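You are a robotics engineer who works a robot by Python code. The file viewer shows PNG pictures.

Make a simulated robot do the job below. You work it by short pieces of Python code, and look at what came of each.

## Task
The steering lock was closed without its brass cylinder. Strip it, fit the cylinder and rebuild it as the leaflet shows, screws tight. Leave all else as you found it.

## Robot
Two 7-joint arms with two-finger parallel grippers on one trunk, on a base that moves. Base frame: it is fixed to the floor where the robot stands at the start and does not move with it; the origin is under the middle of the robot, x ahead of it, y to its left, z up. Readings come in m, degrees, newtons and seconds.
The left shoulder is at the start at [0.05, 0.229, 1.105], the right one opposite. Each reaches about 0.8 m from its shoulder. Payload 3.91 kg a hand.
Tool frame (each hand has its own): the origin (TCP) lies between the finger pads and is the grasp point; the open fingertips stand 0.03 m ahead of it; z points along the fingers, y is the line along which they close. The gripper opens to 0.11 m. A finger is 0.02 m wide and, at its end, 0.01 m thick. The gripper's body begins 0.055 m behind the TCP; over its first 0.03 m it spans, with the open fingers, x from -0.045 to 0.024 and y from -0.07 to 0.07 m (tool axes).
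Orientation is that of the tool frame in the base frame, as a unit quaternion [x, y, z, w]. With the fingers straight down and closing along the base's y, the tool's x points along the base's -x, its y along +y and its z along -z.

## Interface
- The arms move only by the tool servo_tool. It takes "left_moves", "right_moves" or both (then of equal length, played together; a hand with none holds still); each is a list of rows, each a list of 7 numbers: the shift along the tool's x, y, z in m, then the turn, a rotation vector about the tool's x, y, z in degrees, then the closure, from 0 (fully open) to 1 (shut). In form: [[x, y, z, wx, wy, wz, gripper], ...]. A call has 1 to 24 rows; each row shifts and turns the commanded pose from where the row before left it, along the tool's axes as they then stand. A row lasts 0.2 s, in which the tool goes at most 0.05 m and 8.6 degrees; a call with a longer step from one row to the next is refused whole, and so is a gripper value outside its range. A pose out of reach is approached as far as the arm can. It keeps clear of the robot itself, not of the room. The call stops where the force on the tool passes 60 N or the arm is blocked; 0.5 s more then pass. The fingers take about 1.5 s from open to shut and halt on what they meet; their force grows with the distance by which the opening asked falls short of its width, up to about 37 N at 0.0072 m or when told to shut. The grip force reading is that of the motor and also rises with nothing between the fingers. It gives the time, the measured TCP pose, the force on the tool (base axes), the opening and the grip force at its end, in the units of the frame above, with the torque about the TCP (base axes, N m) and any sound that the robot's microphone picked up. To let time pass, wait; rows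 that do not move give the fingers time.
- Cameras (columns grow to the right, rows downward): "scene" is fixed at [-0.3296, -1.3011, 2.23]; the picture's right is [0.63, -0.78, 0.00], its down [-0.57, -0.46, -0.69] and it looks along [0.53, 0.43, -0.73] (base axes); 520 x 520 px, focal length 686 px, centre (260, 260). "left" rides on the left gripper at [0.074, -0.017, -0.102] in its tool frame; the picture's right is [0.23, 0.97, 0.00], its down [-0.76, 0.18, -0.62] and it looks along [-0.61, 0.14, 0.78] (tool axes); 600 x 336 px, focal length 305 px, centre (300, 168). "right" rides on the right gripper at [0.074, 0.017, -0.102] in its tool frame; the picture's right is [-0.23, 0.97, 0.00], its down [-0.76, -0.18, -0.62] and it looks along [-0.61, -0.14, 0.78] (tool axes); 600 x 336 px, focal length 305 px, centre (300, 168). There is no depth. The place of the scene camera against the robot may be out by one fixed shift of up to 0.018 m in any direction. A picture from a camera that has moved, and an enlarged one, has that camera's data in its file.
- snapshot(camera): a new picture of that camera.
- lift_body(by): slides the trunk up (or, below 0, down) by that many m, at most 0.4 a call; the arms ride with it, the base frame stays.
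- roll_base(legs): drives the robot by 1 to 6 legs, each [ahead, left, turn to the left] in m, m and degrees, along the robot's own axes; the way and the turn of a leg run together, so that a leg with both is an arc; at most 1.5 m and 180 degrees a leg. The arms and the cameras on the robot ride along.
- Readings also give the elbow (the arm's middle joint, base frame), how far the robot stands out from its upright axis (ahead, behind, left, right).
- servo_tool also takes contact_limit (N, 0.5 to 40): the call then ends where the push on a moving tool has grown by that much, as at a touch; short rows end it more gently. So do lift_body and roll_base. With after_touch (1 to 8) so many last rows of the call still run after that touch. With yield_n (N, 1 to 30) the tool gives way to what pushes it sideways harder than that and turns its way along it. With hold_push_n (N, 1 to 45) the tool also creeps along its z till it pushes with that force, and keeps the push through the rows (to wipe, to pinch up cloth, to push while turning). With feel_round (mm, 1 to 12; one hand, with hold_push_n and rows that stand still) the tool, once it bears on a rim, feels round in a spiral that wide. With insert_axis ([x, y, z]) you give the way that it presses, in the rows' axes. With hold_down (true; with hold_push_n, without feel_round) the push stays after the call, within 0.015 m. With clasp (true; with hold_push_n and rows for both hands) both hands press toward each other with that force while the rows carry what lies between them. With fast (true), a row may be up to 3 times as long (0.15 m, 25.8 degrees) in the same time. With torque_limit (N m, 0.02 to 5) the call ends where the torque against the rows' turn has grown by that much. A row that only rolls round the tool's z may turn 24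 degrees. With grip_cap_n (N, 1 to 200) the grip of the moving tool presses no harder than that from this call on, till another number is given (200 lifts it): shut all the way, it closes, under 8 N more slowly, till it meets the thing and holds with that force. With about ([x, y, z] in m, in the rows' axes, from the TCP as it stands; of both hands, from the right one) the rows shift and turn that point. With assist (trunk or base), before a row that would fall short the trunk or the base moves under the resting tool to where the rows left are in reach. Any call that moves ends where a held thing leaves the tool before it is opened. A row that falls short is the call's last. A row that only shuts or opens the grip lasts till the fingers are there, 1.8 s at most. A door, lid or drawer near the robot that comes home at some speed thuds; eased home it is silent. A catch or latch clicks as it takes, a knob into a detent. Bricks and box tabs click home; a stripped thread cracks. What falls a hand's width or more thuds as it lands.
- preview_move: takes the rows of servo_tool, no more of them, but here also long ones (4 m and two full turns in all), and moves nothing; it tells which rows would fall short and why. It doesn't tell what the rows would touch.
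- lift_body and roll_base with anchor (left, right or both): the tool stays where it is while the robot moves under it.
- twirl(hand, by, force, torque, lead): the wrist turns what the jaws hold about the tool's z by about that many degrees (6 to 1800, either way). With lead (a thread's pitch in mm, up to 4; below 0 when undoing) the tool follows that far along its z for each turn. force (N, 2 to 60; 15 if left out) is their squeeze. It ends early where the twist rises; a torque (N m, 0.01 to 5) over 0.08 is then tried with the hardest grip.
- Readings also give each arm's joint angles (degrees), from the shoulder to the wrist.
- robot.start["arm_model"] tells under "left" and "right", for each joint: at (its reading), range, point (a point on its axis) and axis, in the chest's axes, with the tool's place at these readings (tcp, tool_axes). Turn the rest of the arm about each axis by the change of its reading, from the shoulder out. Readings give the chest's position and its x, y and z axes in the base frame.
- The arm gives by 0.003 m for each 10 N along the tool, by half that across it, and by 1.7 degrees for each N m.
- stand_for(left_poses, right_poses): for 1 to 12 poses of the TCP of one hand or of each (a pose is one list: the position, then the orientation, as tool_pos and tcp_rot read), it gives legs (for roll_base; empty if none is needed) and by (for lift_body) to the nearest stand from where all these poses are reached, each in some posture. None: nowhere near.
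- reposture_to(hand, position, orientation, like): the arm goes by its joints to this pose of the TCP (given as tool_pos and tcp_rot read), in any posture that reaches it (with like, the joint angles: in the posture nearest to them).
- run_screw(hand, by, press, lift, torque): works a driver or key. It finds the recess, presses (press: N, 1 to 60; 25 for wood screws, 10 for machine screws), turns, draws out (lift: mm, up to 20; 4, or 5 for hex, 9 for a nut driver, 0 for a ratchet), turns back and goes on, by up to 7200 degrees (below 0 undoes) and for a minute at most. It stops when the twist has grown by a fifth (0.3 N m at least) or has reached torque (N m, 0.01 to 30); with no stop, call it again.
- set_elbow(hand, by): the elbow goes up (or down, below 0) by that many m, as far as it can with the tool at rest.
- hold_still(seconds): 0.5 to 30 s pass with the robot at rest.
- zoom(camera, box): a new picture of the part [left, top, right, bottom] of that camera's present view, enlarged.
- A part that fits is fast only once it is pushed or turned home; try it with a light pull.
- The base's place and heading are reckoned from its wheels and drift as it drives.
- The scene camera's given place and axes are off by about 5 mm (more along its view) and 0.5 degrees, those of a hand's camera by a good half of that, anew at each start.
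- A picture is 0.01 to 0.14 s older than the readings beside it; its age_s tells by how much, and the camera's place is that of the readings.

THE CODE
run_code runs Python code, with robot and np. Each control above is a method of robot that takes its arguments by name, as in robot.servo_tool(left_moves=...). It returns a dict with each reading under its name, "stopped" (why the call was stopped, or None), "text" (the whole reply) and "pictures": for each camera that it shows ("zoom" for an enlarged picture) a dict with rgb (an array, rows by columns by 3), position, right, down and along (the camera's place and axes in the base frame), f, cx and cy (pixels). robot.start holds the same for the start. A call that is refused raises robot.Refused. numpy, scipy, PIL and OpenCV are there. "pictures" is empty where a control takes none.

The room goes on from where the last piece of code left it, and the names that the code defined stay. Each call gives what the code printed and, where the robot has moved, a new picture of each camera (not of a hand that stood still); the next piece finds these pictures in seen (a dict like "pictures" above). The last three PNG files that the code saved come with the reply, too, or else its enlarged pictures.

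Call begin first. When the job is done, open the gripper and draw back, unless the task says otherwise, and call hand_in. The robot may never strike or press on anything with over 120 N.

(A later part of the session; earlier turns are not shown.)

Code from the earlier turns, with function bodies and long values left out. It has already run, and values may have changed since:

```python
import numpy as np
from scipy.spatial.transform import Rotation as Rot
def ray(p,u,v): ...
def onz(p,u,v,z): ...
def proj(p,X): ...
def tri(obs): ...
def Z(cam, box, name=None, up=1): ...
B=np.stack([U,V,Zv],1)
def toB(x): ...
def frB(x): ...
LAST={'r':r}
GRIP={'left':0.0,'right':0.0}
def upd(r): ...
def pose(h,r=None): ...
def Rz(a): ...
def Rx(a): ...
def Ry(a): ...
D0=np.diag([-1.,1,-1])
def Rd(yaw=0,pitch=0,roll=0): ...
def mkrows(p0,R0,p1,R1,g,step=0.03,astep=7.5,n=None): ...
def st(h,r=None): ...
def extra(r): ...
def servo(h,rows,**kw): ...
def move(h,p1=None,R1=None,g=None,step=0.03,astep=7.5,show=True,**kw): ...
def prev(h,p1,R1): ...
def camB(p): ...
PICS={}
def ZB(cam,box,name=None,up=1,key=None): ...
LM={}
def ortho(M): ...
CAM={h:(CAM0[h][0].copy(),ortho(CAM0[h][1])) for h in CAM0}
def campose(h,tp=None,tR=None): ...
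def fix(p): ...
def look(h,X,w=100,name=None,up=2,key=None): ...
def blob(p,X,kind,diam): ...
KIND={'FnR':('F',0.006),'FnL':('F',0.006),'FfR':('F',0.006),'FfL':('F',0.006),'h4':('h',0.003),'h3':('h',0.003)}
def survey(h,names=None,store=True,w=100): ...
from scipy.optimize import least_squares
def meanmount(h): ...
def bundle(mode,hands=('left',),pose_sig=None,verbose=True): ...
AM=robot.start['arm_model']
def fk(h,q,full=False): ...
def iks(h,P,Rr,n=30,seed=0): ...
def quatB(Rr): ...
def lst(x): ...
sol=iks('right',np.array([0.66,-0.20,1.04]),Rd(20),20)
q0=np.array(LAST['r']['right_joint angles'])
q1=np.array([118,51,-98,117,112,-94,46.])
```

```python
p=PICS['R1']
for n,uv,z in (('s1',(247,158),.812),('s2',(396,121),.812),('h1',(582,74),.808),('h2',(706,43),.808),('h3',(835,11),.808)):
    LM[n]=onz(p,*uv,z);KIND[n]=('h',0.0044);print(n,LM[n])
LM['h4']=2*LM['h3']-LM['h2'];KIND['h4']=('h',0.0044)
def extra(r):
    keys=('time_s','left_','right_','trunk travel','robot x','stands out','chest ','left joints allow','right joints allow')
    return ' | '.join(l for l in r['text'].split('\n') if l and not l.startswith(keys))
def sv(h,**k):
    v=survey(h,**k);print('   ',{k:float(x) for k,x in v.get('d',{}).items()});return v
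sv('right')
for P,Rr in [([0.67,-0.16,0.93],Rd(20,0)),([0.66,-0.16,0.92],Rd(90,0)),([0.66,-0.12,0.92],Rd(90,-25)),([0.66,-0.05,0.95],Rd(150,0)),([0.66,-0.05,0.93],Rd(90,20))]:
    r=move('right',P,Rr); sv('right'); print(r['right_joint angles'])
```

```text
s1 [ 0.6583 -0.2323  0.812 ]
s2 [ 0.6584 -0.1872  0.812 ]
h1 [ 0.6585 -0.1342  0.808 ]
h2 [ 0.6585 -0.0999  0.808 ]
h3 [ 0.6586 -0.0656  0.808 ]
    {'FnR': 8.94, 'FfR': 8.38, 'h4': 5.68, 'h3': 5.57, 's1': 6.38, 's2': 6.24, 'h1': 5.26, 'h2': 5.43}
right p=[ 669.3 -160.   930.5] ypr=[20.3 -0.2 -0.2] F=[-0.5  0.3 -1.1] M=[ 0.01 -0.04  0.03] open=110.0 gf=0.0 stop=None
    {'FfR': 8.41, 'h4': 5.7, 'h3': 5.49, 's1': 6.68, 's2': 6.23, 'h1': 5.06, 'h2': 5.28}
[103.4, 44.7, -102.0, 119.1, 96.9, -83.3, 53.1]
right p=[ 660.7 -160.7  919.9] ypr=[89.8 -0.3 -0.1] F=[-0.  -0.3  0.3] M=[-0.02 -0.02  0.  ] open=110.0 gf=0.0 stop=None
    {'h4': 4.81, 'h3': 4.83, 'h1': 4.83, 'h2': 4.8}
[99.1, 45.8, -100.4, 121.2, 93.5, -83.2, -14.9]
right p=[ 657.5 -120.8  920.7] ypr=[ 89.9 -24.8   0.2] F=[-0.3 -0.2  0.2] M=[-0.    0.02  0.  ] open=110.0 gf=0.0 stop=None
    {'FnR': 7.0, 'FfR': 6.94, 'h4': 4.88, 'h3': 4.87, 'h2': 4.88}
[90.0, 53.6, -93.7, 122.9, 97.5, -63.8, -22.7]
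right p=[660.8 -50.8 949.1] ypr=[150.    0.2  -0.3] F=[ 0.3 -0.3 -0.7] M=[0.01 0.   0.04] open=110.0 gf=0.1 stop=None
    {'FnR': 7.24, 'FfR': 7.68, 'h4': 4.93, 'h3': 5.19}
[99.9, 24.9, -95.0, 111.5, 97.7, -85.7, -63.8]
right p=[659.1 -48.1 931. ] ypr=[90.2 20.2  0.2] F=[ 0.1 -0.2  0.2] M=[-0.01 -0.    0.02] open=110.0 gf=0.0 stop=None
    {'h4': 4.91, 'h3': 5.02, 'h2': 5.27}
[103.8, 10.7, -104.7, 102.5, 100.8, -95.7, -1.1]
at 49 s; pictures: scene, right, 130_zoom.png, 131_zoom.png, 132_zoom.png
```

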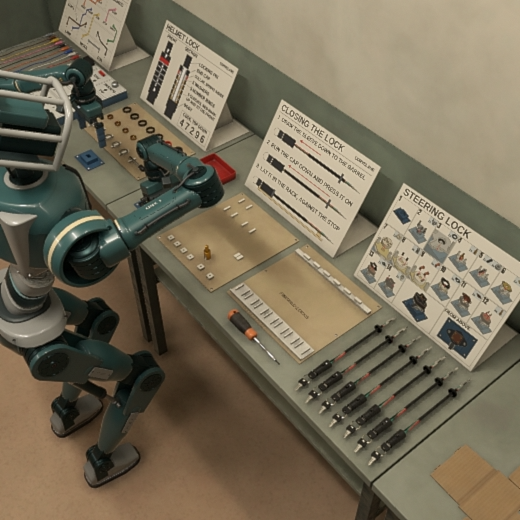

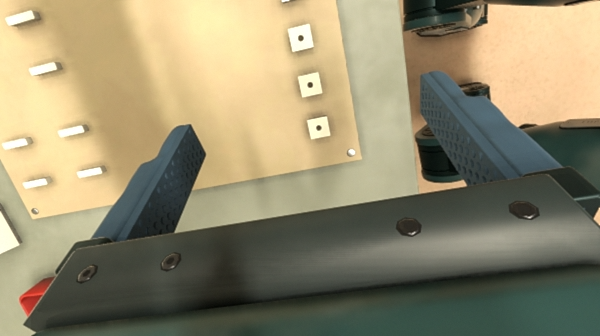

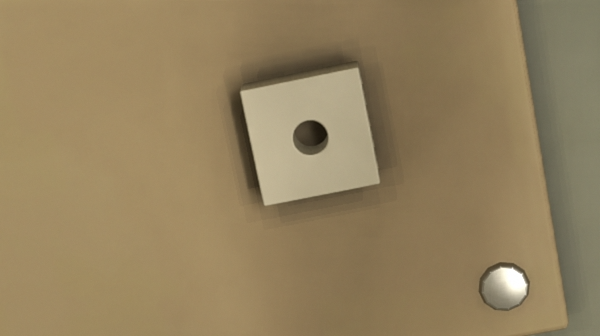

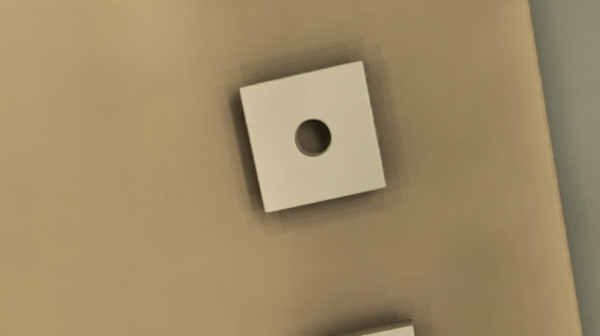

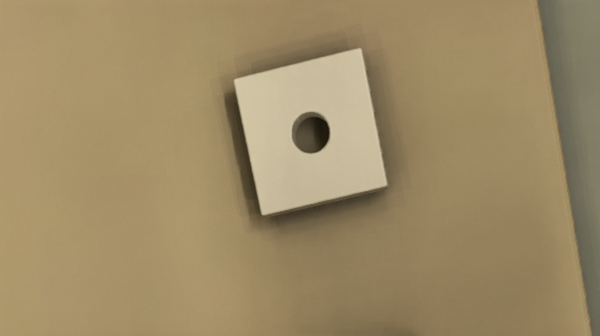

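```python
for n in ('s1','s2'): KIND[n]=('h',0.0055)
for n in ('h1','h2','h3','h4'): KIND[n]=('h',0.0048)
for P,Rr in [([0.68,0.03,0.96],Rd(90,0)),([0.69,0.11,0.97],Rd(90,0)),([0.69,0.12,0.96],Rd(90,20)),([0.69,0.06,0.96],Rd(130,0)),([0.69,0.04,0.97],Rd(180,0)),([0.68,0.06,0.96],Rd(45,-15)),([0.70,0.08,0.96],Rd(0,0)),([0.69,0.03,0.97],Rd(-40,0)),([0.66,0.02,0.96],Rd(0,-20)),([0.68,-0.02,0.98],Rd(10,15)),([0.66,-0.03,0.96],Rd(60,-20)),([0.66,-0.08,0.96],Rd(90,-10)),([0.66,-0.17,0.95],Rd(-30,0)),([0.66,-0.21,0.92],Rd(90,0))]:
    r=move('right',P,Rr); sv('right')
r=move('right',[0.66,-0.33,1.0],Rd(30,0))
for P,Rr in [([0.67,0.0,0.98],Rd(0,0)),([0.67,-0.05,0.96],Rd(-45,0)),([0.66,0.02,0.96],Rd(-60,-20)),([0.66,0.0,0.96],Rd(40,0)),([0.65,0.04,0.96],Rd(0,-20)),([0.67,0.12,0.98],Rd(-55,-10)),([0.69,0.14,0.97],Rd(-30,15))]:
    r=move('left',P,Rr); sv('left')
r=move('left',[0.64,0.28,1.03],Rd(0,0))
for m in ('tcp','cam','avg'):
    cam,L,s=bundle(m,('left','right'))
cam,L,s=bundle('avg',('left','right'),pose_sig=(0.4,0.07))
print({n:(L[n]*1000).round(1) for n in L})
print(meanmount('left'));print(meanmount('right'));print(cam)
```

```text
right p=[682.1  30.  959.6] ypr=[90.  -0.1 -0.1] F=[ 0.1 -0.7 -0.2] M=[-0.01  0.03  0.01] open=110.0 gf=0.1 stop=None
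    {'FnR': 7.22, 'FnL': 7.17, 'FfR': 7.01}
right p=[687.1 109.5 970.4] ypr=[90.  0.  0.] F=[ 0.  -0.5 -0.6] M=[-0.04  0.   -0.01] open=110.0 gf=0.1 stop=None
    {'FnL': 7.34}
right p=[692.2 119.6 959.2] ypr=[89.9 19.7  0.1] F=[ 0.3  0.4 -0.5] M=[-0.    0.01  0.01] open=110.0 gf=0.1 stop=None
    {'FnL': 7.35, 'FfR': 7.47, 'FfL': 7.11}
right p=[689.4  60.7 960. ] ypr=[130.3   0.1  -0.1] F=[-0.5 -0.   0.4] M=[-0.02 -0.    0.  ] open=110.0 gf=0.1 stop=None
    {'FfR': 7.41, 'FfL': 7.32}
right p=[690.   40.6 970.8] ypr=[179.8   0.    0.2] F=[ 0.2  0.2 -1.5] M=[-0.02 -0.01  0.  ] open=110.0 gf=0.0 stop=None
    {'FfR': 7.89, 'FfL': 8.25, 'h4': 5.36, 'h3': 5.62, 'h1': 6.19, 'h2': 5.87}
right p=[679.6  60.5 960.1] ypr=[ 44.7 -15.    0.3] F=[ 0.6 -0.6 -0.4] M=[-0.04 -0.01  0.03] open=110.0 gf=0.1 stop=None
    {'FnL': 7.83, 'FfR': 7.07}
right p=[699.1  78.9 958.3] ypr=[ 0.4 -0.1 -0.2] F=[-0.   0.6 -0.8] M=[ 0.03 -0.   -0.01] open=110.0 gf=0.1 stop=None
    {'h4': 5.82, 'h3': 5.98, 'h1': 6.32, 'h2': 6.17}
right p=[690.6  29.6 970.3] ypr=[-39.9  -0.1   0.3] F=[-0.1 -0.1  0.1] M=[0.03 0.03 0.01] open=110.0 gf=0.1 stop=None
    {'FfR': 7.69, 'h4': 5.03, 'h3': 5.01}
right p=[661.   20.  962.5] ypr=[  0.1 -20.   -0.1] F=[ 0.6 -0.4  0.3] M=[ 0.   -0.01  0.02] open=110.0 gf=0.1 stop=None
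    {'FfR': 7.45, 's2': 8.21, 'h1': 6.32, 'h2': 5.99}
right p=[680.2 -21.  978.8] ypr=[10.1 15.5  0.5] F=[ 0.  -0.5 -0.6] M=[-0.03 -0.03 -0.02] open=110.0 gf=0.0 stop=None
    {'FnR': 7.81, 'FnL': 7.97, 'FfR': 7.46, 'h4': 5.06, 'h3': 5.1, 's1': 6.69, 's2': 6.5, 'h1': 5.29, 'h2': 5.18}
right p=[657.8 -28.8 961. ] ypr=[ 60.3 -19.9  -0.3] F=[ 0.6 -0.1  0.7] M=[-0.01 -0.    0.01] open=110.0 gf=0.1 stop=None
    {'FnR': 7.32, 'FfR': 7.03}
right p=[661.9 -80.6 960.2] ypr=[90.  -9.8 -0.1] F=[-1.  -0.9  0. ] M=[0.02 0.   0.01] open=110.0 gf=0.1 stop=None
    {'FnR': 6.98, 'FfR': 6.98, 'h4': 4.91, 'h3': 4.92}
right p=[ 658.4 -169.2  948.3] ypr=[-30.2  -0.1   0. ] F=[0.6 0.5 0.5] M=[ 0.03 -0.   -0.03] open=110.0 gf=0.2 stop=None
    {'s1': 5.92, 's2': 5.8, 'h1': 5.23}
right p=[ 660.1 -210.7  919.3] ypr=[90.1 -0.1  0.3] F=[-0.6 -0.2 -1. ] M=[0.05 0.01 0.02] open=110.0 gf=0.1 stop=None
    {'h3': 4.84, 's1': 6.26, 's2': 5.81, 'h1': 4.85, 'h2': 4.79}
right p=[ 659.3 -329.4 1000.7] ypr=[29.9 -0.1  0.1] F=[ 0.4 -0.4  0.5] M=[ 0.01  0.06 -0.01] open=110.0 gf=0.0 stop=None
left p=[670.4  -0.3 980.2] ypr=[0.2 0.  0.2] F=[-0.5  0.4 -0.5] M=[ 0.01 -0.01 -0.03] open=110.1 gf=0.1 stop=None
    {'FnR': 7.95, 'FnL': 8.16, 'FfR': 7.25, 'h4': 5.4}
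left p=[669.4 -50.3 958.6] ypr=[-45.1  -0.1   0.1] F=[ 0.  -0.5  0.4] M=[ 0.01 -0.01 -0.01] open=110.1 gf=0.0 stop=None
    {'FfR': 8.6, 'h4': 5.15, 'h3': 4.99, 'h1': 5.13, 'h2': 5.06}
left p=[660.1  20.2 960.3] ypr=[-60.  -20.    0.1] F=[-0.6  0.4  1.3] M=[ 0.03 -0.   -0.02] open=110.1 gf=0.1 stop=None
    {'h4': 4.94, 'h3': 4.96, 'h1': 5.06, 'h2': 4.99}
left p=[659.4   0.1 960.3] ypr=[40.2  0.1  0.1] F=[ 0.7  0.5 -0.1] M=[ 0.   -0.01  0.03] open=110.1 gf=0.0 stop=None
    {'FnR': 7.21, 'FnL': 7.22, 'FfR': 7.12, 'h4': 5.45}
left p=[649.7  41.3 960.5] ypr=[ -0.2 -20.   -0.2] F=[0.6 0.  0.3] M=[-0.03 -0.01  0.02] open=110.1 gf=0.1 stop=None
    {'FnL': 8.45, 'FfR': 7.14}
left p=[668.8 119.7 980. ] ypr=[-55.  -10.2   0.3] F=[0.  0.4 0.7] M=[-0.01 -0.01 -0.01] open=110.1 gf=0.0 stop=None
    {'FnR': 8.12, 'FfL': 8.35}
left p=[691.2 139.3 969.2] ypr=[-29.8  15.4  -0. ] F=[-0.4  0.4  0.3] M=[-0.03  0.03  0.  ] open=110.1 gf=0.1 stop=None
    {'FnL': 8.02, 'FfL': 7.53, 'h4': 5.54, 'h3': 5.6, 'h2': 5.74}
left p=[ 640.7  281.3 1031.5] ypr=[ 0.1 -0.6 -0.2] F=[0.1 0.1 0.2] M=[ 0.04 -0.    0.01] open=110.1 gf=0.1 stop=None
tcp rms 0.564 max 1.75 mount [ 0.93  0.31 -3.61  0.02 -0.27 -0.2  -2.06 -3.48 -2.45  0.63  0.13 -0.05]
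cam rms 0.605 max 2.15 mount [ 1.76 -2.88 -3.   -0.18  0.2   0.34  0.89 -3.13  0.33 -0.07  0.22  0.01]
avg rms 0.42 max 1.43 mount [ 1.39 -1.43 -3.48 -0.1  -0.02  0.08 -0.51 -3.32 -1.1   0.27  0.18 -0.  ]
avg rms 0.024 max 0.1 mount [ 0.8  -1.01 -3.4   0.03 -0.07  0.12 -0.5  -2.57 -1.26  0.25  0.03 -0.04]
pose corr std [0.3745 0.3859 0.2549 0.032  0.0262 0.0263]
{'FfL': array([714.9, 161.4, 804. ]), 'FfR': array([715. ,  69.2, 804.2]), 'FnL': array([660.7, 161.3, 804.2]), 'FnR': array([660.8,  69.1, 804.1]), 'h1': array([ 658.2, -137.1,  810.6]), 'h2': array([ 658.2, -103. ,  810.6]), 'h3': array([658.1, -69. , 810.6]), 'h4': array([658. , -35. , 810.6]), 's1': array([ 658.4, -235.1,  813.5]), 's2': array([ 658.3, -190.1,  813.6])}
(array([ 0.073 , -0.0168, -0.1019]), array([[ 0.2266, -0.7616, -0.6071],
       [ 0.974 ,  0.1773,  0.1411],
       [ 0.0001, -0.6233,  0.782 ]]), array([0.6904, 0.9526, 0.9724]), array([0.0824, 0.0761, 0.0513]))
(array([ 0.0731,  0.0175, -0.1025]), array([[-0.2267, -0.7616, -0.6072],
       [ 0.974 , -0.1771, -0.1415],
       [ 0.0002, -0.6234,  0.7819]]), array([0.9476, 0.8384, 0.8498]), array([0.0669, 0.0949, 0.0694]))
{'left': (array([ 0.0738, -0.0178, -0.1053]), array([[ 0.2242, -0.7624, -0.607 ],
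       [ 0.9745,  0.1753,  0.1398],
       [-0.0002, -0.6229,  0.7823]])), 'right': (array([ 0.0726,  0.0149, -0.1038]), array([[-0.2258, -0.7644, -0.6039],
       [ 0.9742, -0.177 , -0.1402],
       [ 0.0003, -0.62  ,  0.7846]]))}
at 96 s; pictures: scene, right, left, 267_zoom.png, 268_zoom.png, 269_zoom.png
```

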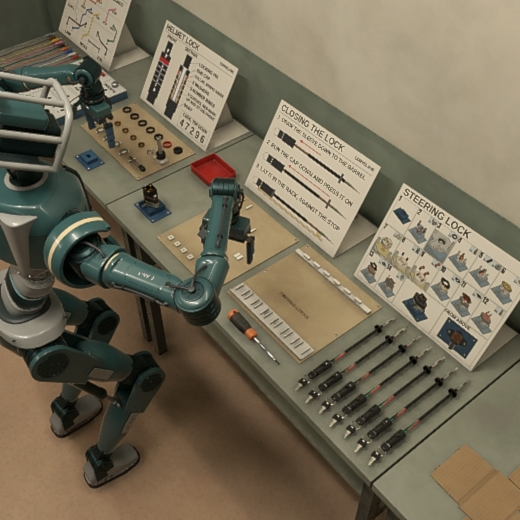

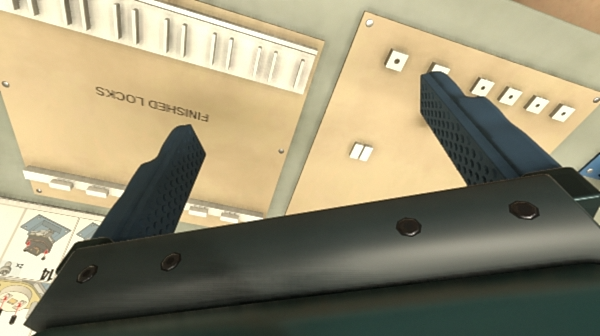

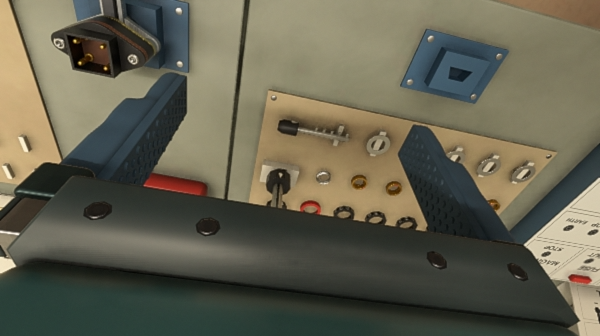

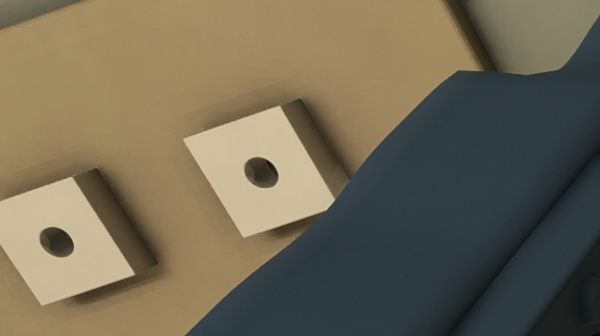

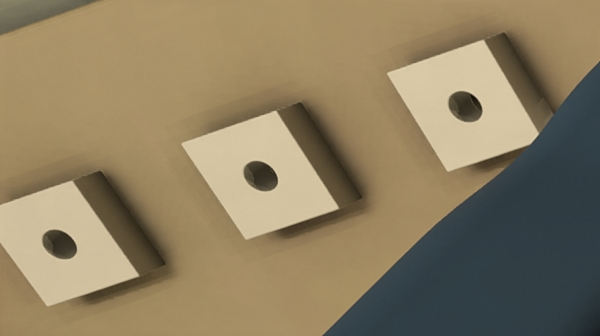

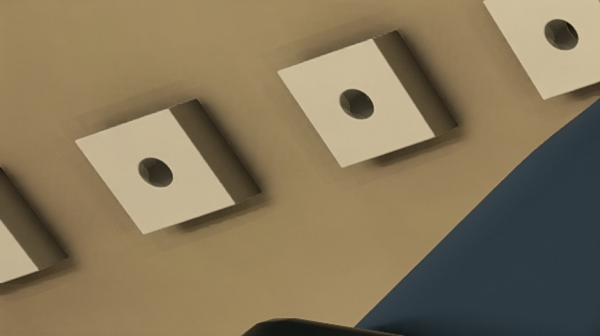

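```python
CAM.update(cam);LM.update(L);MM={h:meanmount(h)[:2] for h in ('left','right')}
LC=np.mean([LM[n] for n in ('FnR','FnL','FfR','FfL')],0);print(LC)
VP={}
def vpose(h,names=None,show=True):
    v=survey(h,names,store=False)
    tp,tR=pose(h)
    if 'cR' in v:
        c,Rc=MM[h];R2=v['cR']@Rc.T;p2=v['cp']-R2@c
        tp=(tp+p2)/2;tR=ortho(tR+R2)
    c,Rc=CAM[h]
    def f(x):
        p=tp+x[:3]*1e-3;R_=Rot.from_rotvec(x[3:],degrees=True).as_matrix()@tR;M=R_@Rc;o=p+R_@c;out=[]
        for n,uv in v['obs'].items():
            q=M.T@(LM[n]-o);out+=list((q[:2]/q[2]-uv)*q[2]*1000/0.04)
        return np.r_[out,x[:3]/0.5,x[3:]/0.07]
    s=least_squares(f,np.zeros(6),loss='soft_l1',f_scale=3)
    p=tp+s.x[:3]*1e-3;R_=Rot.from_rotvec(s.x[3:],degrees=True).as_matrix()@tR
    VP[h]=(p,R_,tuple(LAST['r'][h+'_tool_pos']))
    if show: print(f"  vis {h} p={np.round(p*1000,2)} ypr={np.round(Rot.from_matrix(R_@D0).as_euler('ZYX',degrees=True),2)} n={list(v['obs'])} res={np.abs(s.fun[:-6]).max()*0.04 if v['obs'] else 0:.2f} corr={s.x[:3].round(1)}")
    return p,R_
def rel(h,d=(0,0,0),rv=(0,0,0),g=None,n=None,step=0.03,astep=7.5,show=True,still=0,**kw):
    # shift d (bench axes, m), turn rv (bench axes, deg)
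    if g is not None: GRIP[h]=g
    p0,R0=pose(h)
    rows=mkrows(p0,R0,p0+np.array(d,float),Rot.from_rotvec(np.array(rv,float),degrees=True).as_matrix()@R0,GRIP[h],step,astep,n)
    rows+=[[0,0,0,0,0,0,GRIP[h]]]*still
    r=servo(h,rows,**kw)
    if show: print(st(h))
    return r
r=move('right',[0.688,0.03,0.955],Rd(90,0))
FN=['FnR','FnL','FfR','FfL']
vpose('right',FN)
for d in [(0,0,0),(0,0,0),(0.0005,0,0),(0.0005,0,0),(0,0.0005,0),(0,-0.001,0),(-0.001,0.0005,0),(0,0,0.03),(0,0,-0.03),(0,-0.2,0),(0,0.2,0)]:
    print(d);rel('right',d,show=False)
    if d[1]!=-0.2: vpose('right',FN)
```

```text
[0.6878 0.1152 0.8042]
right p=[690.7  29.5 953.6] ypr=[89.7  0.6 -0.1] F=[ 0.5 -0.2 -0.3] M=[-0.01  0.02  0.01] open=110.0 gf=0.1 stop=None
  vis right p=[689.8   30.66 954.25] ypr=[89.66  0.49 -0.12] n=['FnR', 'FfR'] res=0.01 corr=[-0.9  0.8  0.2]
(0, 0, 0)
  vis right p=[691.28  30.02 955.3 ] ypr=[89.71  0.25 -0.33] n=['FnR', 'FfR'] res=0.02 corr=[ 0.4  0.2 -0.5]
(0, 0, 0)
  vis right p=[691.24  30.09 955.33] ypr=[89.72  0.25 -0.34] n=['FnR', 'FfR'] res=0.02 corr=[ 0.3  0.2 -0.5]
(0.0005, 0, 0)
  vis right p=[691.22  30.14 955.27] ypr=[89.72  0.26 -0.34] n=['FnR', 'FfR'] res=0.02 corr=[ 0.3  0.2 -0.6]
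(0.0005, 0, 0)
  vis right p=[691.16  30.35 954.18] ypr=[89.7   0.32 -0.35] n=['FnR', 'FfR'] res=0.01 corr=[0.1 0.2 0.1]
(0, 0.0005, 0)
  vis right p=[691.1   30.36 954.13] ypr=[89.69  0.32 -0.35] n=['FnR', 'FfR'] res=0.01 corr=[0.2 0.2 0.1]
(0, -0.001, 0)
  vis right p=[691.48  28.94 954.29] ypr=[89.73  0.32 -0.31] n=['FnR', 'FfR'] res=0.01 corr=[-0.5 -0.2 -0.1]
(-0.001, 0.0005, 0)
  vis right p=[690.56  29.37 954.19] ypr=[89.7   0.29 -0.36] n=['FnR', 'FfR'] res=0.02 corr=[ 0.2  0.5 -0.1]
(0, 0, 0.03)
  vis right p=[690.09  29.43 983.99] ypr=[89.71  0.34 -0.31] n=['FnR', 'FfR'] res=0.02 corr=[-0.3 -0.5  0.5]
(0, 0, -0.03)
  vis right p=[690.04  29.04 954.17] ypr=[89.71  0.3  -0.3 ] n=['FnR', 'FfR'] res=0.01 corr=[-0.2 -0.2 -0.1]
(0, -0.2, 0)
(0, 0.2, 0)
  vis right p=[689.64  30.79 954.59] ypr=[89.67  0.38 -0.21] n=['FnR', 'FfR'] res=0.01 corr=[0.2 0.1 0.3]
at 107 s; pictures: scene, right, 325_zoom.png, 326_zoom.png, 327_zoom.png
```

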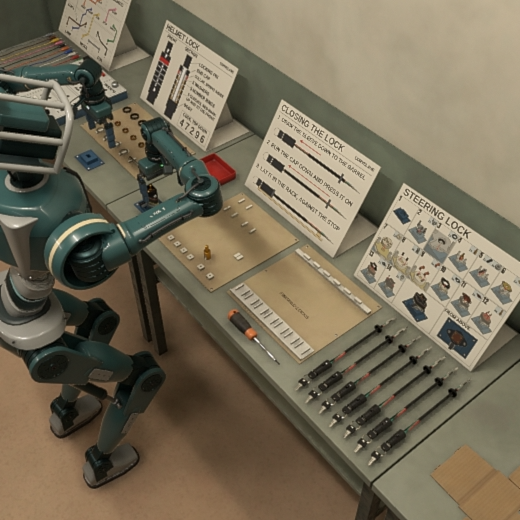

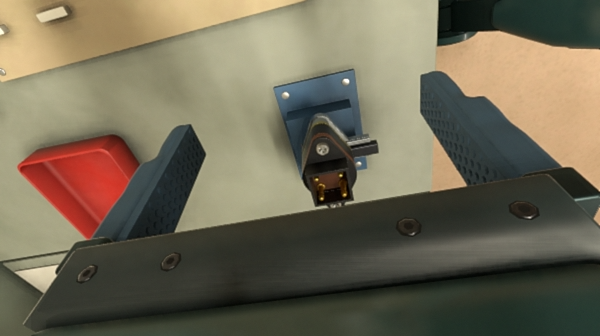

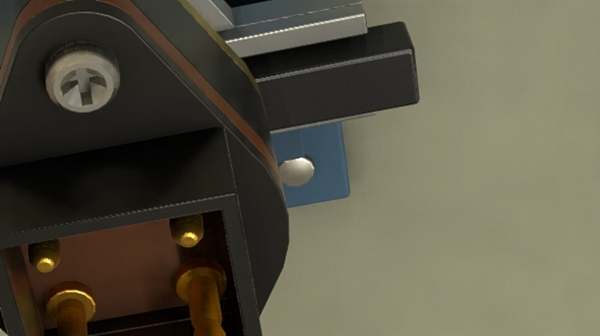

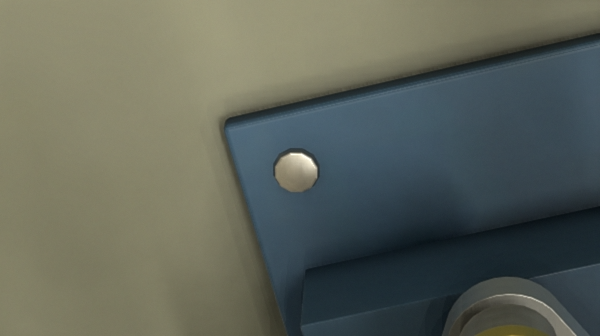

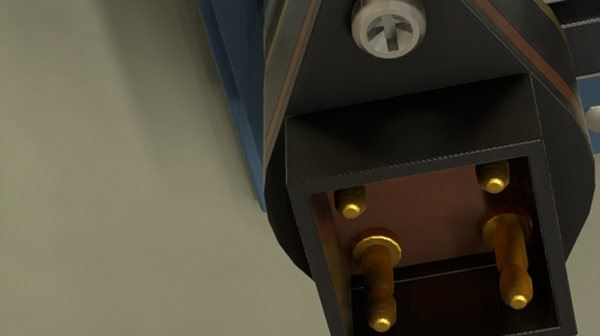

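```python
def path(h,ds,still=1,show=False,**kw):
    p0,R0=pose(h)
    rows=[lst(R0.T@np.array(d,float))+[0,0,0,GRIP[h]] for d in ds]+[[0,0,0,0,0,0,GRIP[h]]]*still
    r=servo(h,rows,**kw)
    if show: print(st(h))
    return r
FN=['FnR','FfR']
for d in [(0,0),(0,0),(0.3,0),(0.3,0),(0,0.3),(0,0.3),(-0.6,-0.6),(0,0)]:
    path('right',[(d[0]/1e3,d[1]/1e3,0.008),(0,0,0),(0,0,-0.004),(0,0,-0.004)],still=2);print(d,end='');vpose('right',FN)
print('descend')
for i in range(4):
    path('right',[(0,0,-0.002)]*2,still=2);vpose('right',FN)
r=upd(robot.hold_still(seconds=2));vpose('right',FN)
```

```text
(0, 0)  vis right p=[690.25  29.9  955.33] ypr=[89.7   0.27 -0.31] n=['FnR', 'FfR'] res=0.01 corr=[0.5 0.7 0.3]
(0, 0)  vis right p=[689.82  29.35 954.54] ypr=[89.69  0.29 -0.32] n=['FnR', 'FfR'] res=0.01 corr=[ 0.4  0.6 -0. ]
(0.3, 0)  vis right p=[689.76  29.19 955.01] ypr=[89.69  0.28 -0.32] n=['FnR', 'FfR'] res=0.01 corr=[ 0.4  0.7 -0. ]
(0.3, 0)  vis right p=[690.17  29.72 954.44] ypr=[89.65  0.29 -0.29] n=['FnR', 'FfR'] res=0.01 corr=[ 0.4  0.6 -0.1]
(0, 0.3)  vis right p=[690.24  29.73 954.88] ypr=[89.69  0.28 -0.31] n=['FnR', 'FfR'] res=0.02 corr=[ 0.4  0.7 -0.2]
(0, 0.3)  vis right p=[690.35  29.79 953.89] ypr=[89.69  0.31 -0.27] n=['FnR', 'FfR'] res=0.00 corr=[ 0.7 -0.6 -0.3]
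(-0.6, -0.6)  vis right p=[689.93  29.05 953.95] ypr=[89.68  0.32 -0.25] n=['FnR', 'FfR'] res=0.01 corr=[ 0.5  0.2 -0.2]
(0, 0)  vis right p=[690.01  29.29 954.16] ypr=[89.69  0.31 -0.24] n=['FnR', 'FfR'] res=0.02 corr=[ 0.5  0.2 -0.3]
descend
  vis right p=[690.19  29.38 950.4 ] ypr=[89.71  0.3  -0.24] n=['FnR', 'FfR'] res=0.01 corr=[ 0.1 -0.1  0.1]
  vis right p=[690.33  29.37 946.57] ypr=[89.69  0.3  -0.27] n=['FnR', 'FfR'] res=0.01 corr=[ 0.4 -0.  -0.1]
  vis right p=[690.27  29.56 943.27] ypr=[89.71  0.37 -0.29] n=['FnR', 'FfR'] res=0.01 corr=[ 0.3 -0.8 -0.6]
  vis right p=[690.19  29.39 938.99] ypr=[89.71  0.29 -0.26] n=['FnR', 'FfR'] res=0.02 corr=[-0.   1.1  0.1]
  vis right p=[690.32  29.33 939.12] ypr=[89.71  0.29 -0.27] n=['FnR', 'FfR'] res=0.02 corr=[-0.   1.1  0.2]
at 123 s; pictures: scene, right, 364_zoom.png, 366_zoom.png, 367_zoom.png
```

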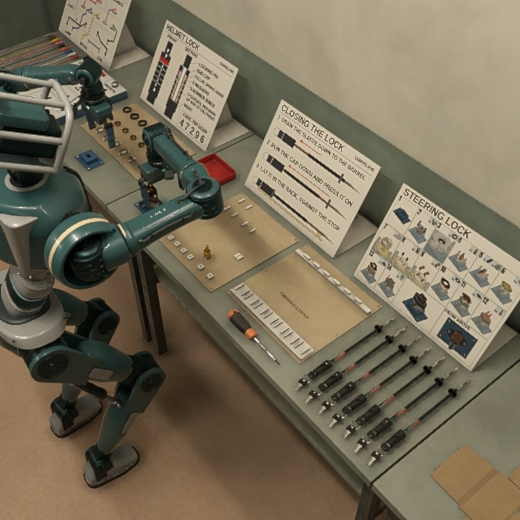

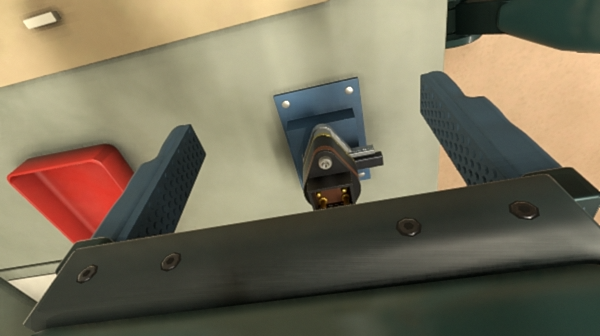

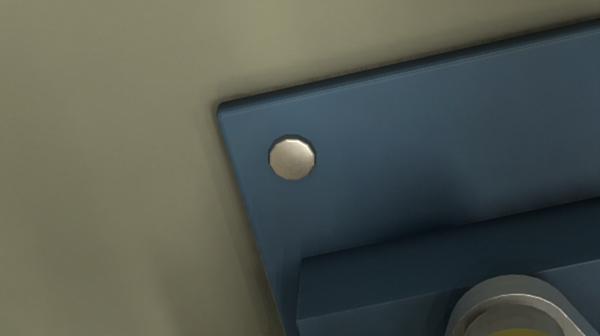

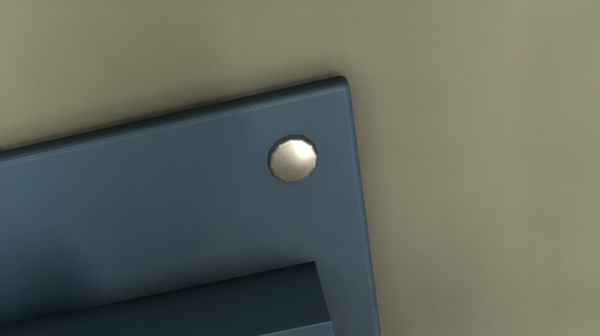

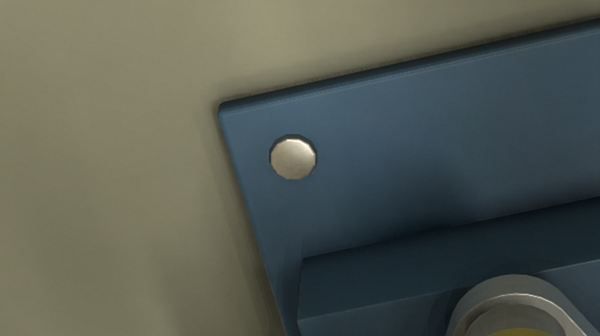

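```python
r=move('right',[0.72,-0.06,0.96],Rd(90,0))
def grip(h,w=None,g=None,show=True,n=1,**kw):
    GRIP[h]=float(g if g is not None else min(1,max(0,1-w/0.11)))
    r=servo(h,[[0,0,0,0,0,0,GRIP[h]]]*n,**kw)
    if show: print(st(h))
    return r
grip('right',0.06)
p=fix(ZB('right',[200,60,400,172],'z1.png',2,'G60'))
grip('right',0.02)
p=fix(ZB('right',[240,70,380,148],'z2.png',2,'G20'))
grip('right',0.0)
p=fix(ZB('right',[200,60,440,194],'z3.png',2,'G0'))
```

```text
right p=[718.1 -58.1 959.3] ypr=[90.3 -0.2  0.1] F=[ 0.1  0.2 -0.4] M=[ 0.01 -0.03  0.02] open=110.0 gf=0.1 stop=None
right p=[718.  -57.7 959.3] ypr=[90.3 -0.2  0. ] F=[ 1.1  0.2 -0.4] M=[0.01 0.03 0.01] open=60.4 gf=0.1 stop=None
right p=[718.1 -57.7 959.3] ypr=[90.3 -0.2  0. ] F=[ 0.6 -0.2  0.5] M=[-0.03  0.03  0.01] open=20.4 gf=0.1 stop=None
right p=[718.1 -57.7 959.3] ypr=[90.3 -0.2  0. ] F=[-0.3  0.3  0.9] M=[0.03 0.01 0.01] open=0.0 gf=25.6 stop=None
at 127 s; pictures: scene, right, z1.png, z2.png, z3.png
```

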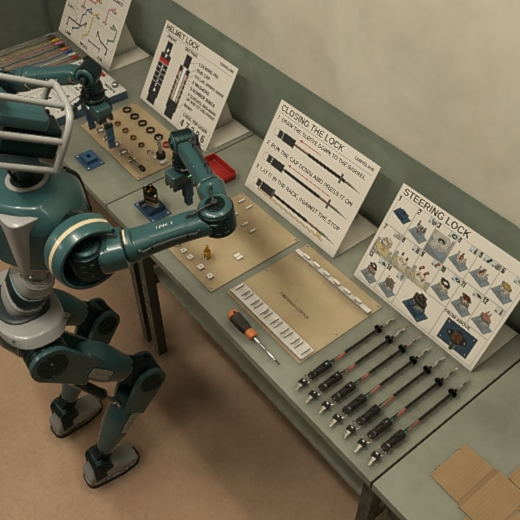

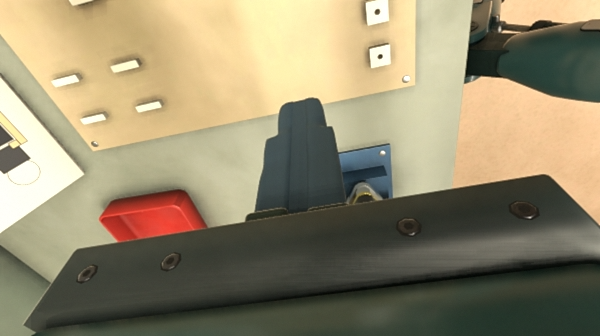

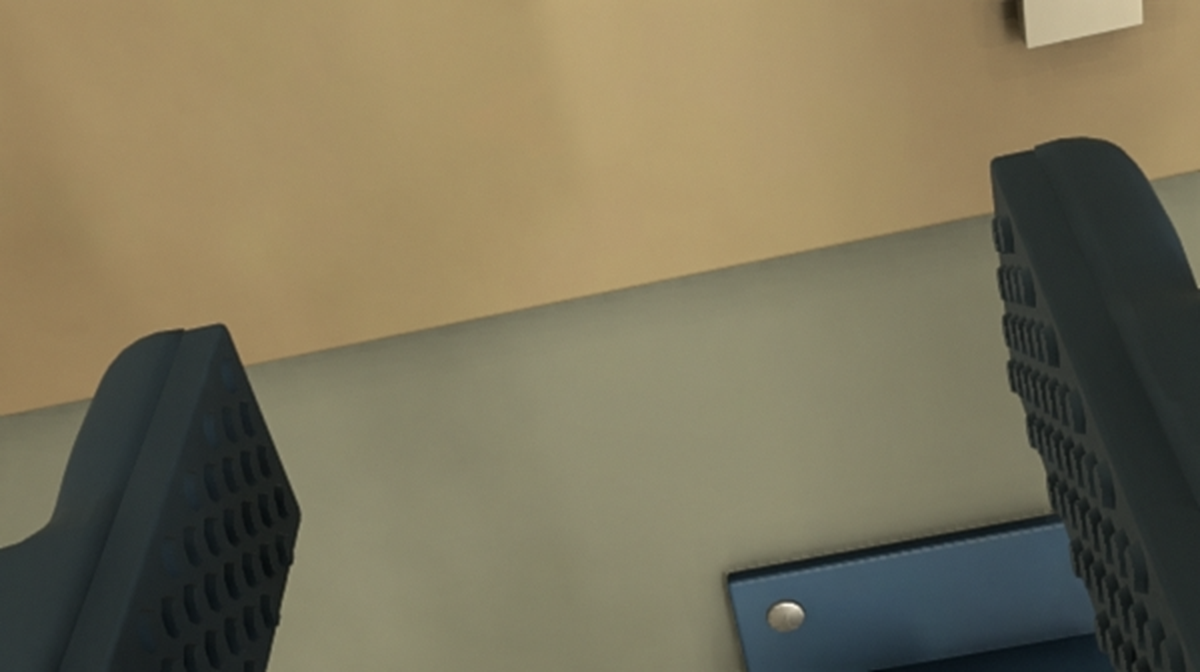

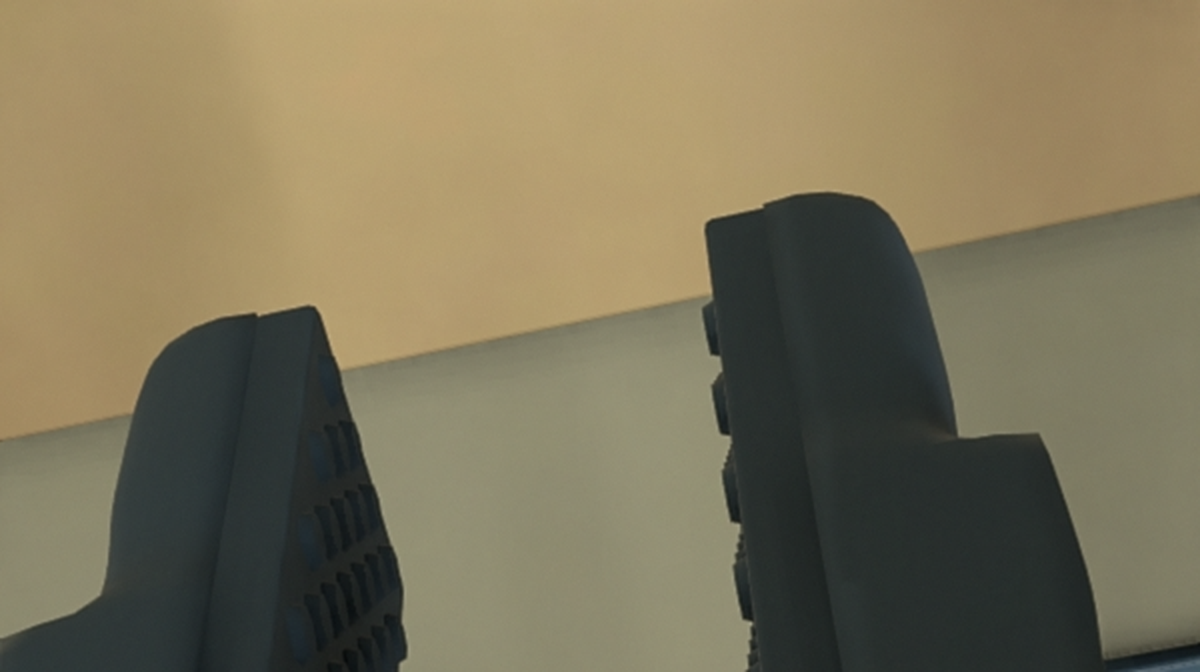

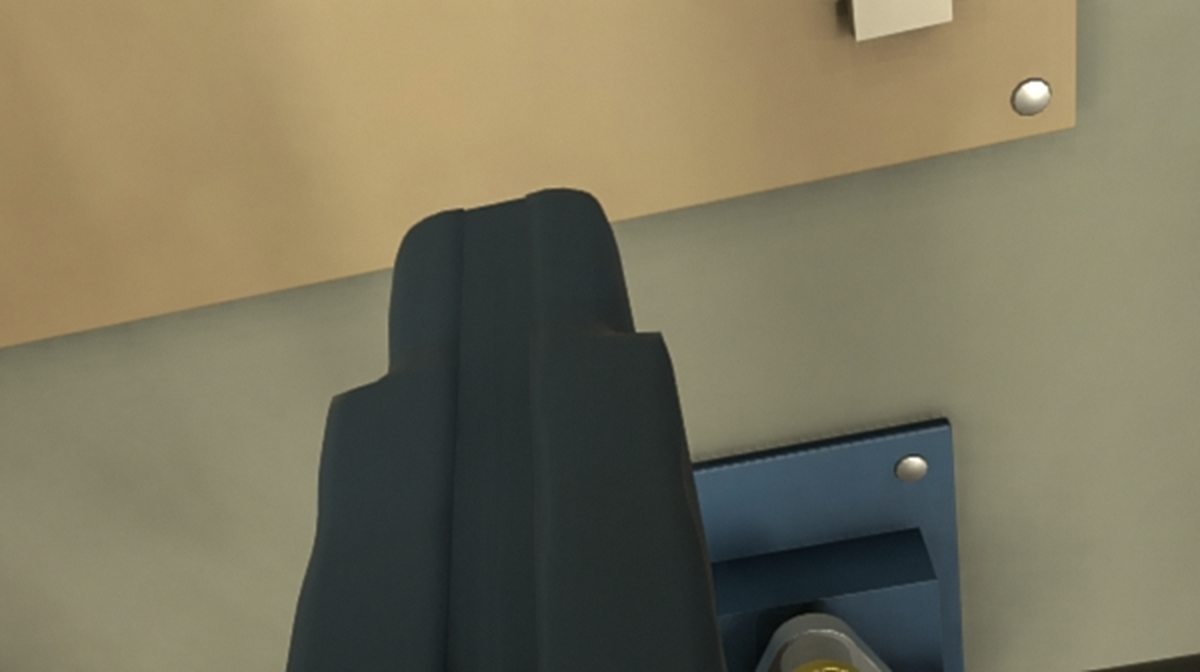

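```python
def toolray(p,u,v):
    c,Rc=CAM[p['cam']];d=Rc@np.array([(u-p['cx'])/p['f'],(v-p['cy'])/p['f'],1.]);return c,d
def toolat(p,u,v,ax,val):
    c,d=toolray(p,u,v);return c+d*(val-c[ax])/d[ax]
for k,uv in (('G60',(224,322)),('G60',(990,158)),('G60',(301,516)),('G20',(316,304)),('G20',(704,221)),('G20',(403,590)),('G0',(496,203)),('R1',(273,372)),('R1',(318,463)),('R1',(961,224)),('R1',(961,338))):
    print(k,uv,toolat(PICS[k],*uv,2,0.03)*1000)
for k,uv in (('L2',(148,304)),('L2',(149,450)),('L2',(1055,497)),('L2',(990,618))):
    print(k,uv,toolat(PICS[k],*uv,2,0.03)*1000)
print(toolat(PICS['G20'],1040,433,0,0.010)*1000,toolat(PICS['G20'],957,436,0,0.010)*1000)
```

```text
G60 (224, 322) [  9.611  -31.2238  30.    ]
G60 (990, 158) [ 9.6363 31.0725 30.    ]
G60 (301, 516) [ -9.9779 -31.2965  30.    ]
G20 (316, 304) [  9.5899 -11.1236  30.    ]
G20 (704, 221) [ 9.5954 10.9835 30.    ]
G20 (403, 590) [ -9.9041 -11.1485  30.    ]
G0 (496, 203) [ 9.632  -0.0941 30.    ]
R1 (273, 372) [  9.3781 -55.8932  30.    ]
R1 (318, 463) [ -9.7595 -56.2773  30.    ]
R1 (961, 224) [ 9.5572 55.8585 30.    ]
R1 (961, 338) [-10.0619  56.093   30.    ]
L2 (148, 304) [  9.6674 -55.9911  30.    ]
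L2 (149, 450) [ -9.4221 -55.8815  30.    ]
L2 (1055, 497) [ 9.5574 56.4242 30.    ]
L2 (990, 618) [-9.9699 56.3153 30.    ]
[10.     24.7738  0.3819] [10.     21.1711  1.5475]
at 127 s; pictures: none, as the robot has not moved
```

```python
grip('right',0.06,show=False)
r=move('right',[0.66,-0.25,1.0],Rd(60,0))
def cur(h):
    if h in VP and VP[h][2]==tuple(LAST['r'][h+'_tool_pos']): return VP[h][0],VP[h][1]
    return pose(h)
def look(h,X,w=100,name=None,up=2,key=None):
    tp,tR=cur(h)
    uv=proj(campose(h,tp,tR),X);hh=w*0.56
    x0=min(max(uv[0]-w/2,0),600-w);y0=min(max(uv[1]-hh/2,0),336-hh)
    p=ZB(h,[x0,y0,x0+w,y0+hh],name,up);p['tp'],p['tR']=tp,tR;p=fix(p)
    if key: PICS[key]=p
    return p
def aim(X,az,el,dist,h,roll=0,back=22):
    # tool pose so that the camera sits at azimuth az (direction it looks, 0=+u), elevation el, dist from X; X seen 'back' deg off tool z
    Rr=Rd(az,-(90-el-back),roll)
    d=Rz(az)@np.array([np.cos(np.radians(el)),0,-np.sin(np.radians(el))])
    return np.array(X)-d*dist-Rr@CAM[h][0],Rr
FN=['FnR','FnL','FfR','FfL']
LX=np.array([LC[0],LC[1],0.85])
P,Rr=aim(LX,0,25,0.21,'left');print(P,Rr[:,2])
r=move('left',[0.60,0.2,0.98],Rd(0,-25))
prev('left',P,Rr)
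```

```text
right p=[ 662.3 -252.2 1000.8] ypr=[59.9  0.2 -0.1] F=[-0.4 -0.7 -0.7] M=[ 0.01 -0.01 -0.02] open=60.1 gf=0.0 stop=None
[0.6233 0.133  0.9121] [ 0.682   0.     -0.7314]
  > left hand out of reach, approached as far as the arm can: row 4 (row 4: joint 4 at its end (1 is at the shoulder); short by 0.025 m and 6.0 degrees)
left p=[610.2 219.6 991.5] ypr=[  0.1 -19.    0.1] F=[-0.4 -0.2  0.1] M=[ 0.01 -0.01  0.02] open=110.1 gf=0.0 stop=None
left hand would fall short: row 1, 2 (row 1: joint 4 at its end (1 is at the shoulder); short by 0.057 m and 12.0 degrees; the last pose is in reach with the trunk moved by 0.1 m; with assist the robot looks for a place from which the rows are in reach)
at 132 s; pictures: scene, right, left
```

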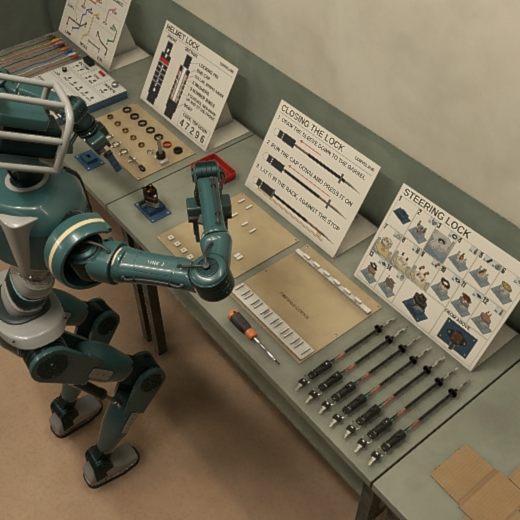

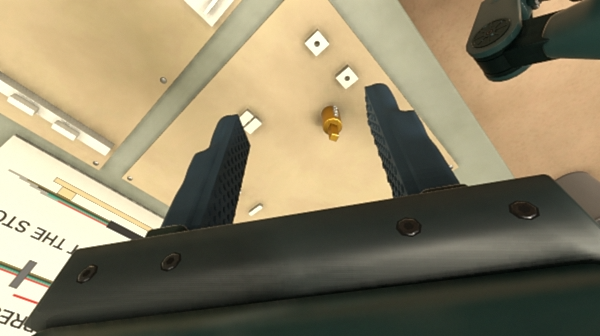

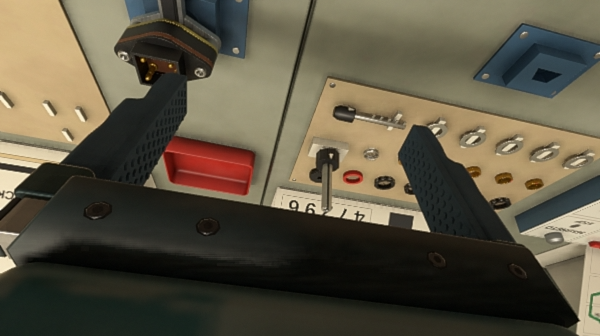

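```python
r=move('left',[0.66,0.28,1.03],Rd(0,0))
grip('right',0.11,show=False)
P,Rr=aim(LX,45,25,0.22,'right',back=20);print(P,Rr[:,2])
r=move('right',P+[0,-0.03,0.05],Rr)
r=move('right',P,Rr)
vpose('right',FN)
p=look('right',LX,200,'z1.png',2,'S1')
```

```text
left p=[ 661.1  278.4 1030.5] ypr=[-0.3  0.2 -0.3] F=[ 0.5 -0.8  0.2] M=[-0.02  0.02  0.01] open=110.1 gf=0.1 stop=None
[0.6456 0.0519 0.9209] [ 0.5     0.5    -0.7071]
right p=[644.2  22.9 970.2] ypr=[ 44.9 -45.1   0.1] F=[ 0.5 -0.2 -0.2] M=[-0.   -0.03 -0.02] open=110.0 gf=0.2 stop=None
right p=[645.5  51.1 919.6] ypr=[ 45.  -45.1   0. ] F=[-0.8  0.5 -0.5] M=[-0.02 -0.   -0.03] open=110.0 gf=0.1 stop=None
  vis right p=[645.49  52.35 919.87] ypr=[ 45.05 -45.14   0.  ] n=['FfR'] res=0.01 corr=[-0.3  1.2  0.3]
at 137 s; pictures: scene, right, left, z1.png
```

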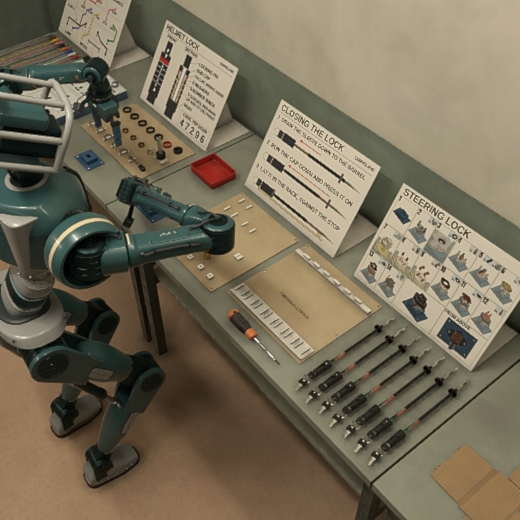

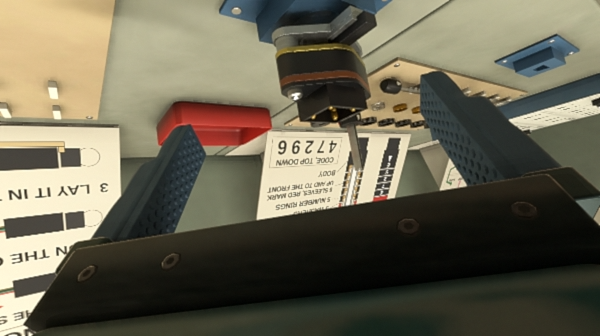

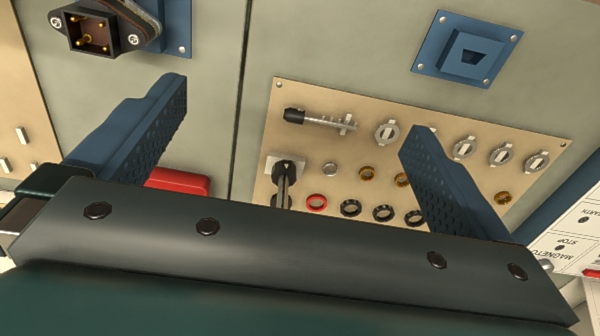

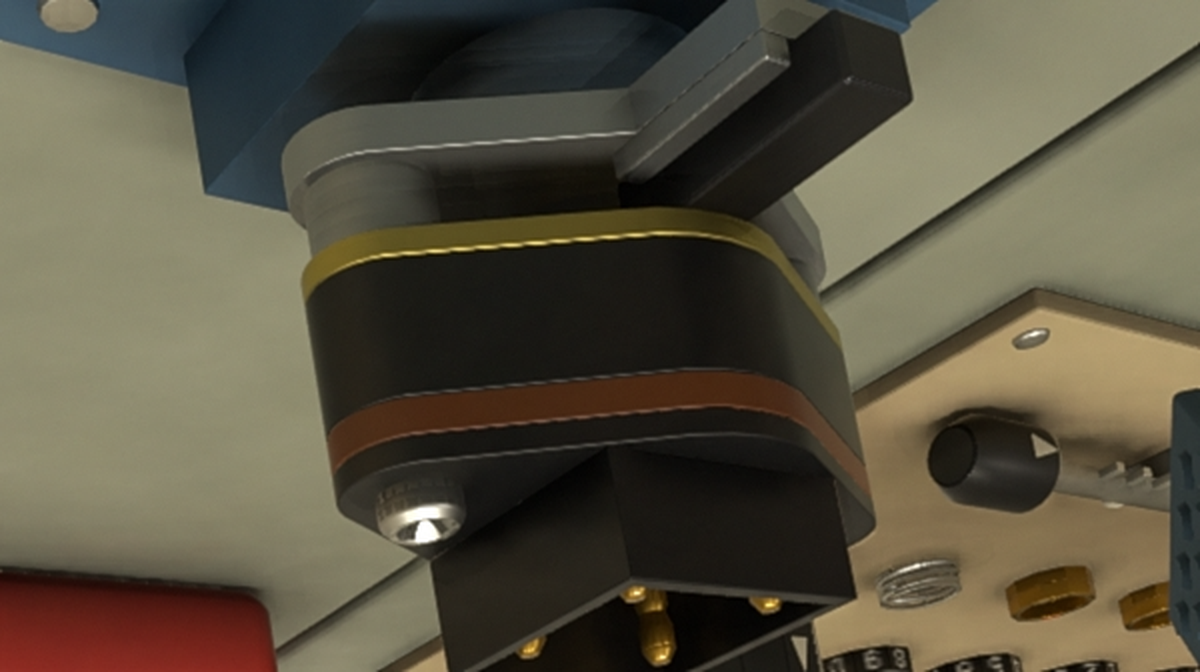

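```python
r=move('right',[0.66,0.06,0.97],Rd(60,-20))
P,Rr=aim([LC[0],LC[1],0.87],90,90,0.205,'right',back=22);print(P,Rr[:,2])
r=move('right',P,Rr)
vpose('right',FN)
p=look('right',[LC[0],LC[1],0.87],220,'z1.png',2,'T1')
p=look('right',[LC[0],LC[1]-0.029,0.87],100,'z2.png',2,'T1R')
p=look('right',[LC[0],LC[1]+0.029,0.87],100,'z3.png',2,'T1L')
```

```text
right p=[660.9  61.5 973.6] ypr=[ 59.9 -20.    0.2] F=[-0.2 -1.   0. ] M=[-0.01 -0.01 -0.04] open=110.0 gf=0.0 stop=None
[0.7028 0.1437 0.9516] [-0.     -0.3746 -0.9272]
  > right hand out of reach, approached as far as the arm can: row 7 (row 7: joint 2 at its end (1 is at the shoulder); short by 0.013 m and 7.0 degrees)
right p=[696.  132.2 951.8] ypr=[85.6 16.6 -1.1] F=[-0.2 -0.   1.3] M=[ 0.02 -0.01  0.01] open=110.0 gf=0.1 stop=None
  vis right p=[695.86 131.41 952.4 ] ypr=[85.55 16.62 -1.07] n=['FnL', 'FfR', 'FfL'] res=0.02 corr=[-0.4 -0.1  0.3]
at 140 s; pictures: scene, right, z1.png, z2.png, z3.png
```

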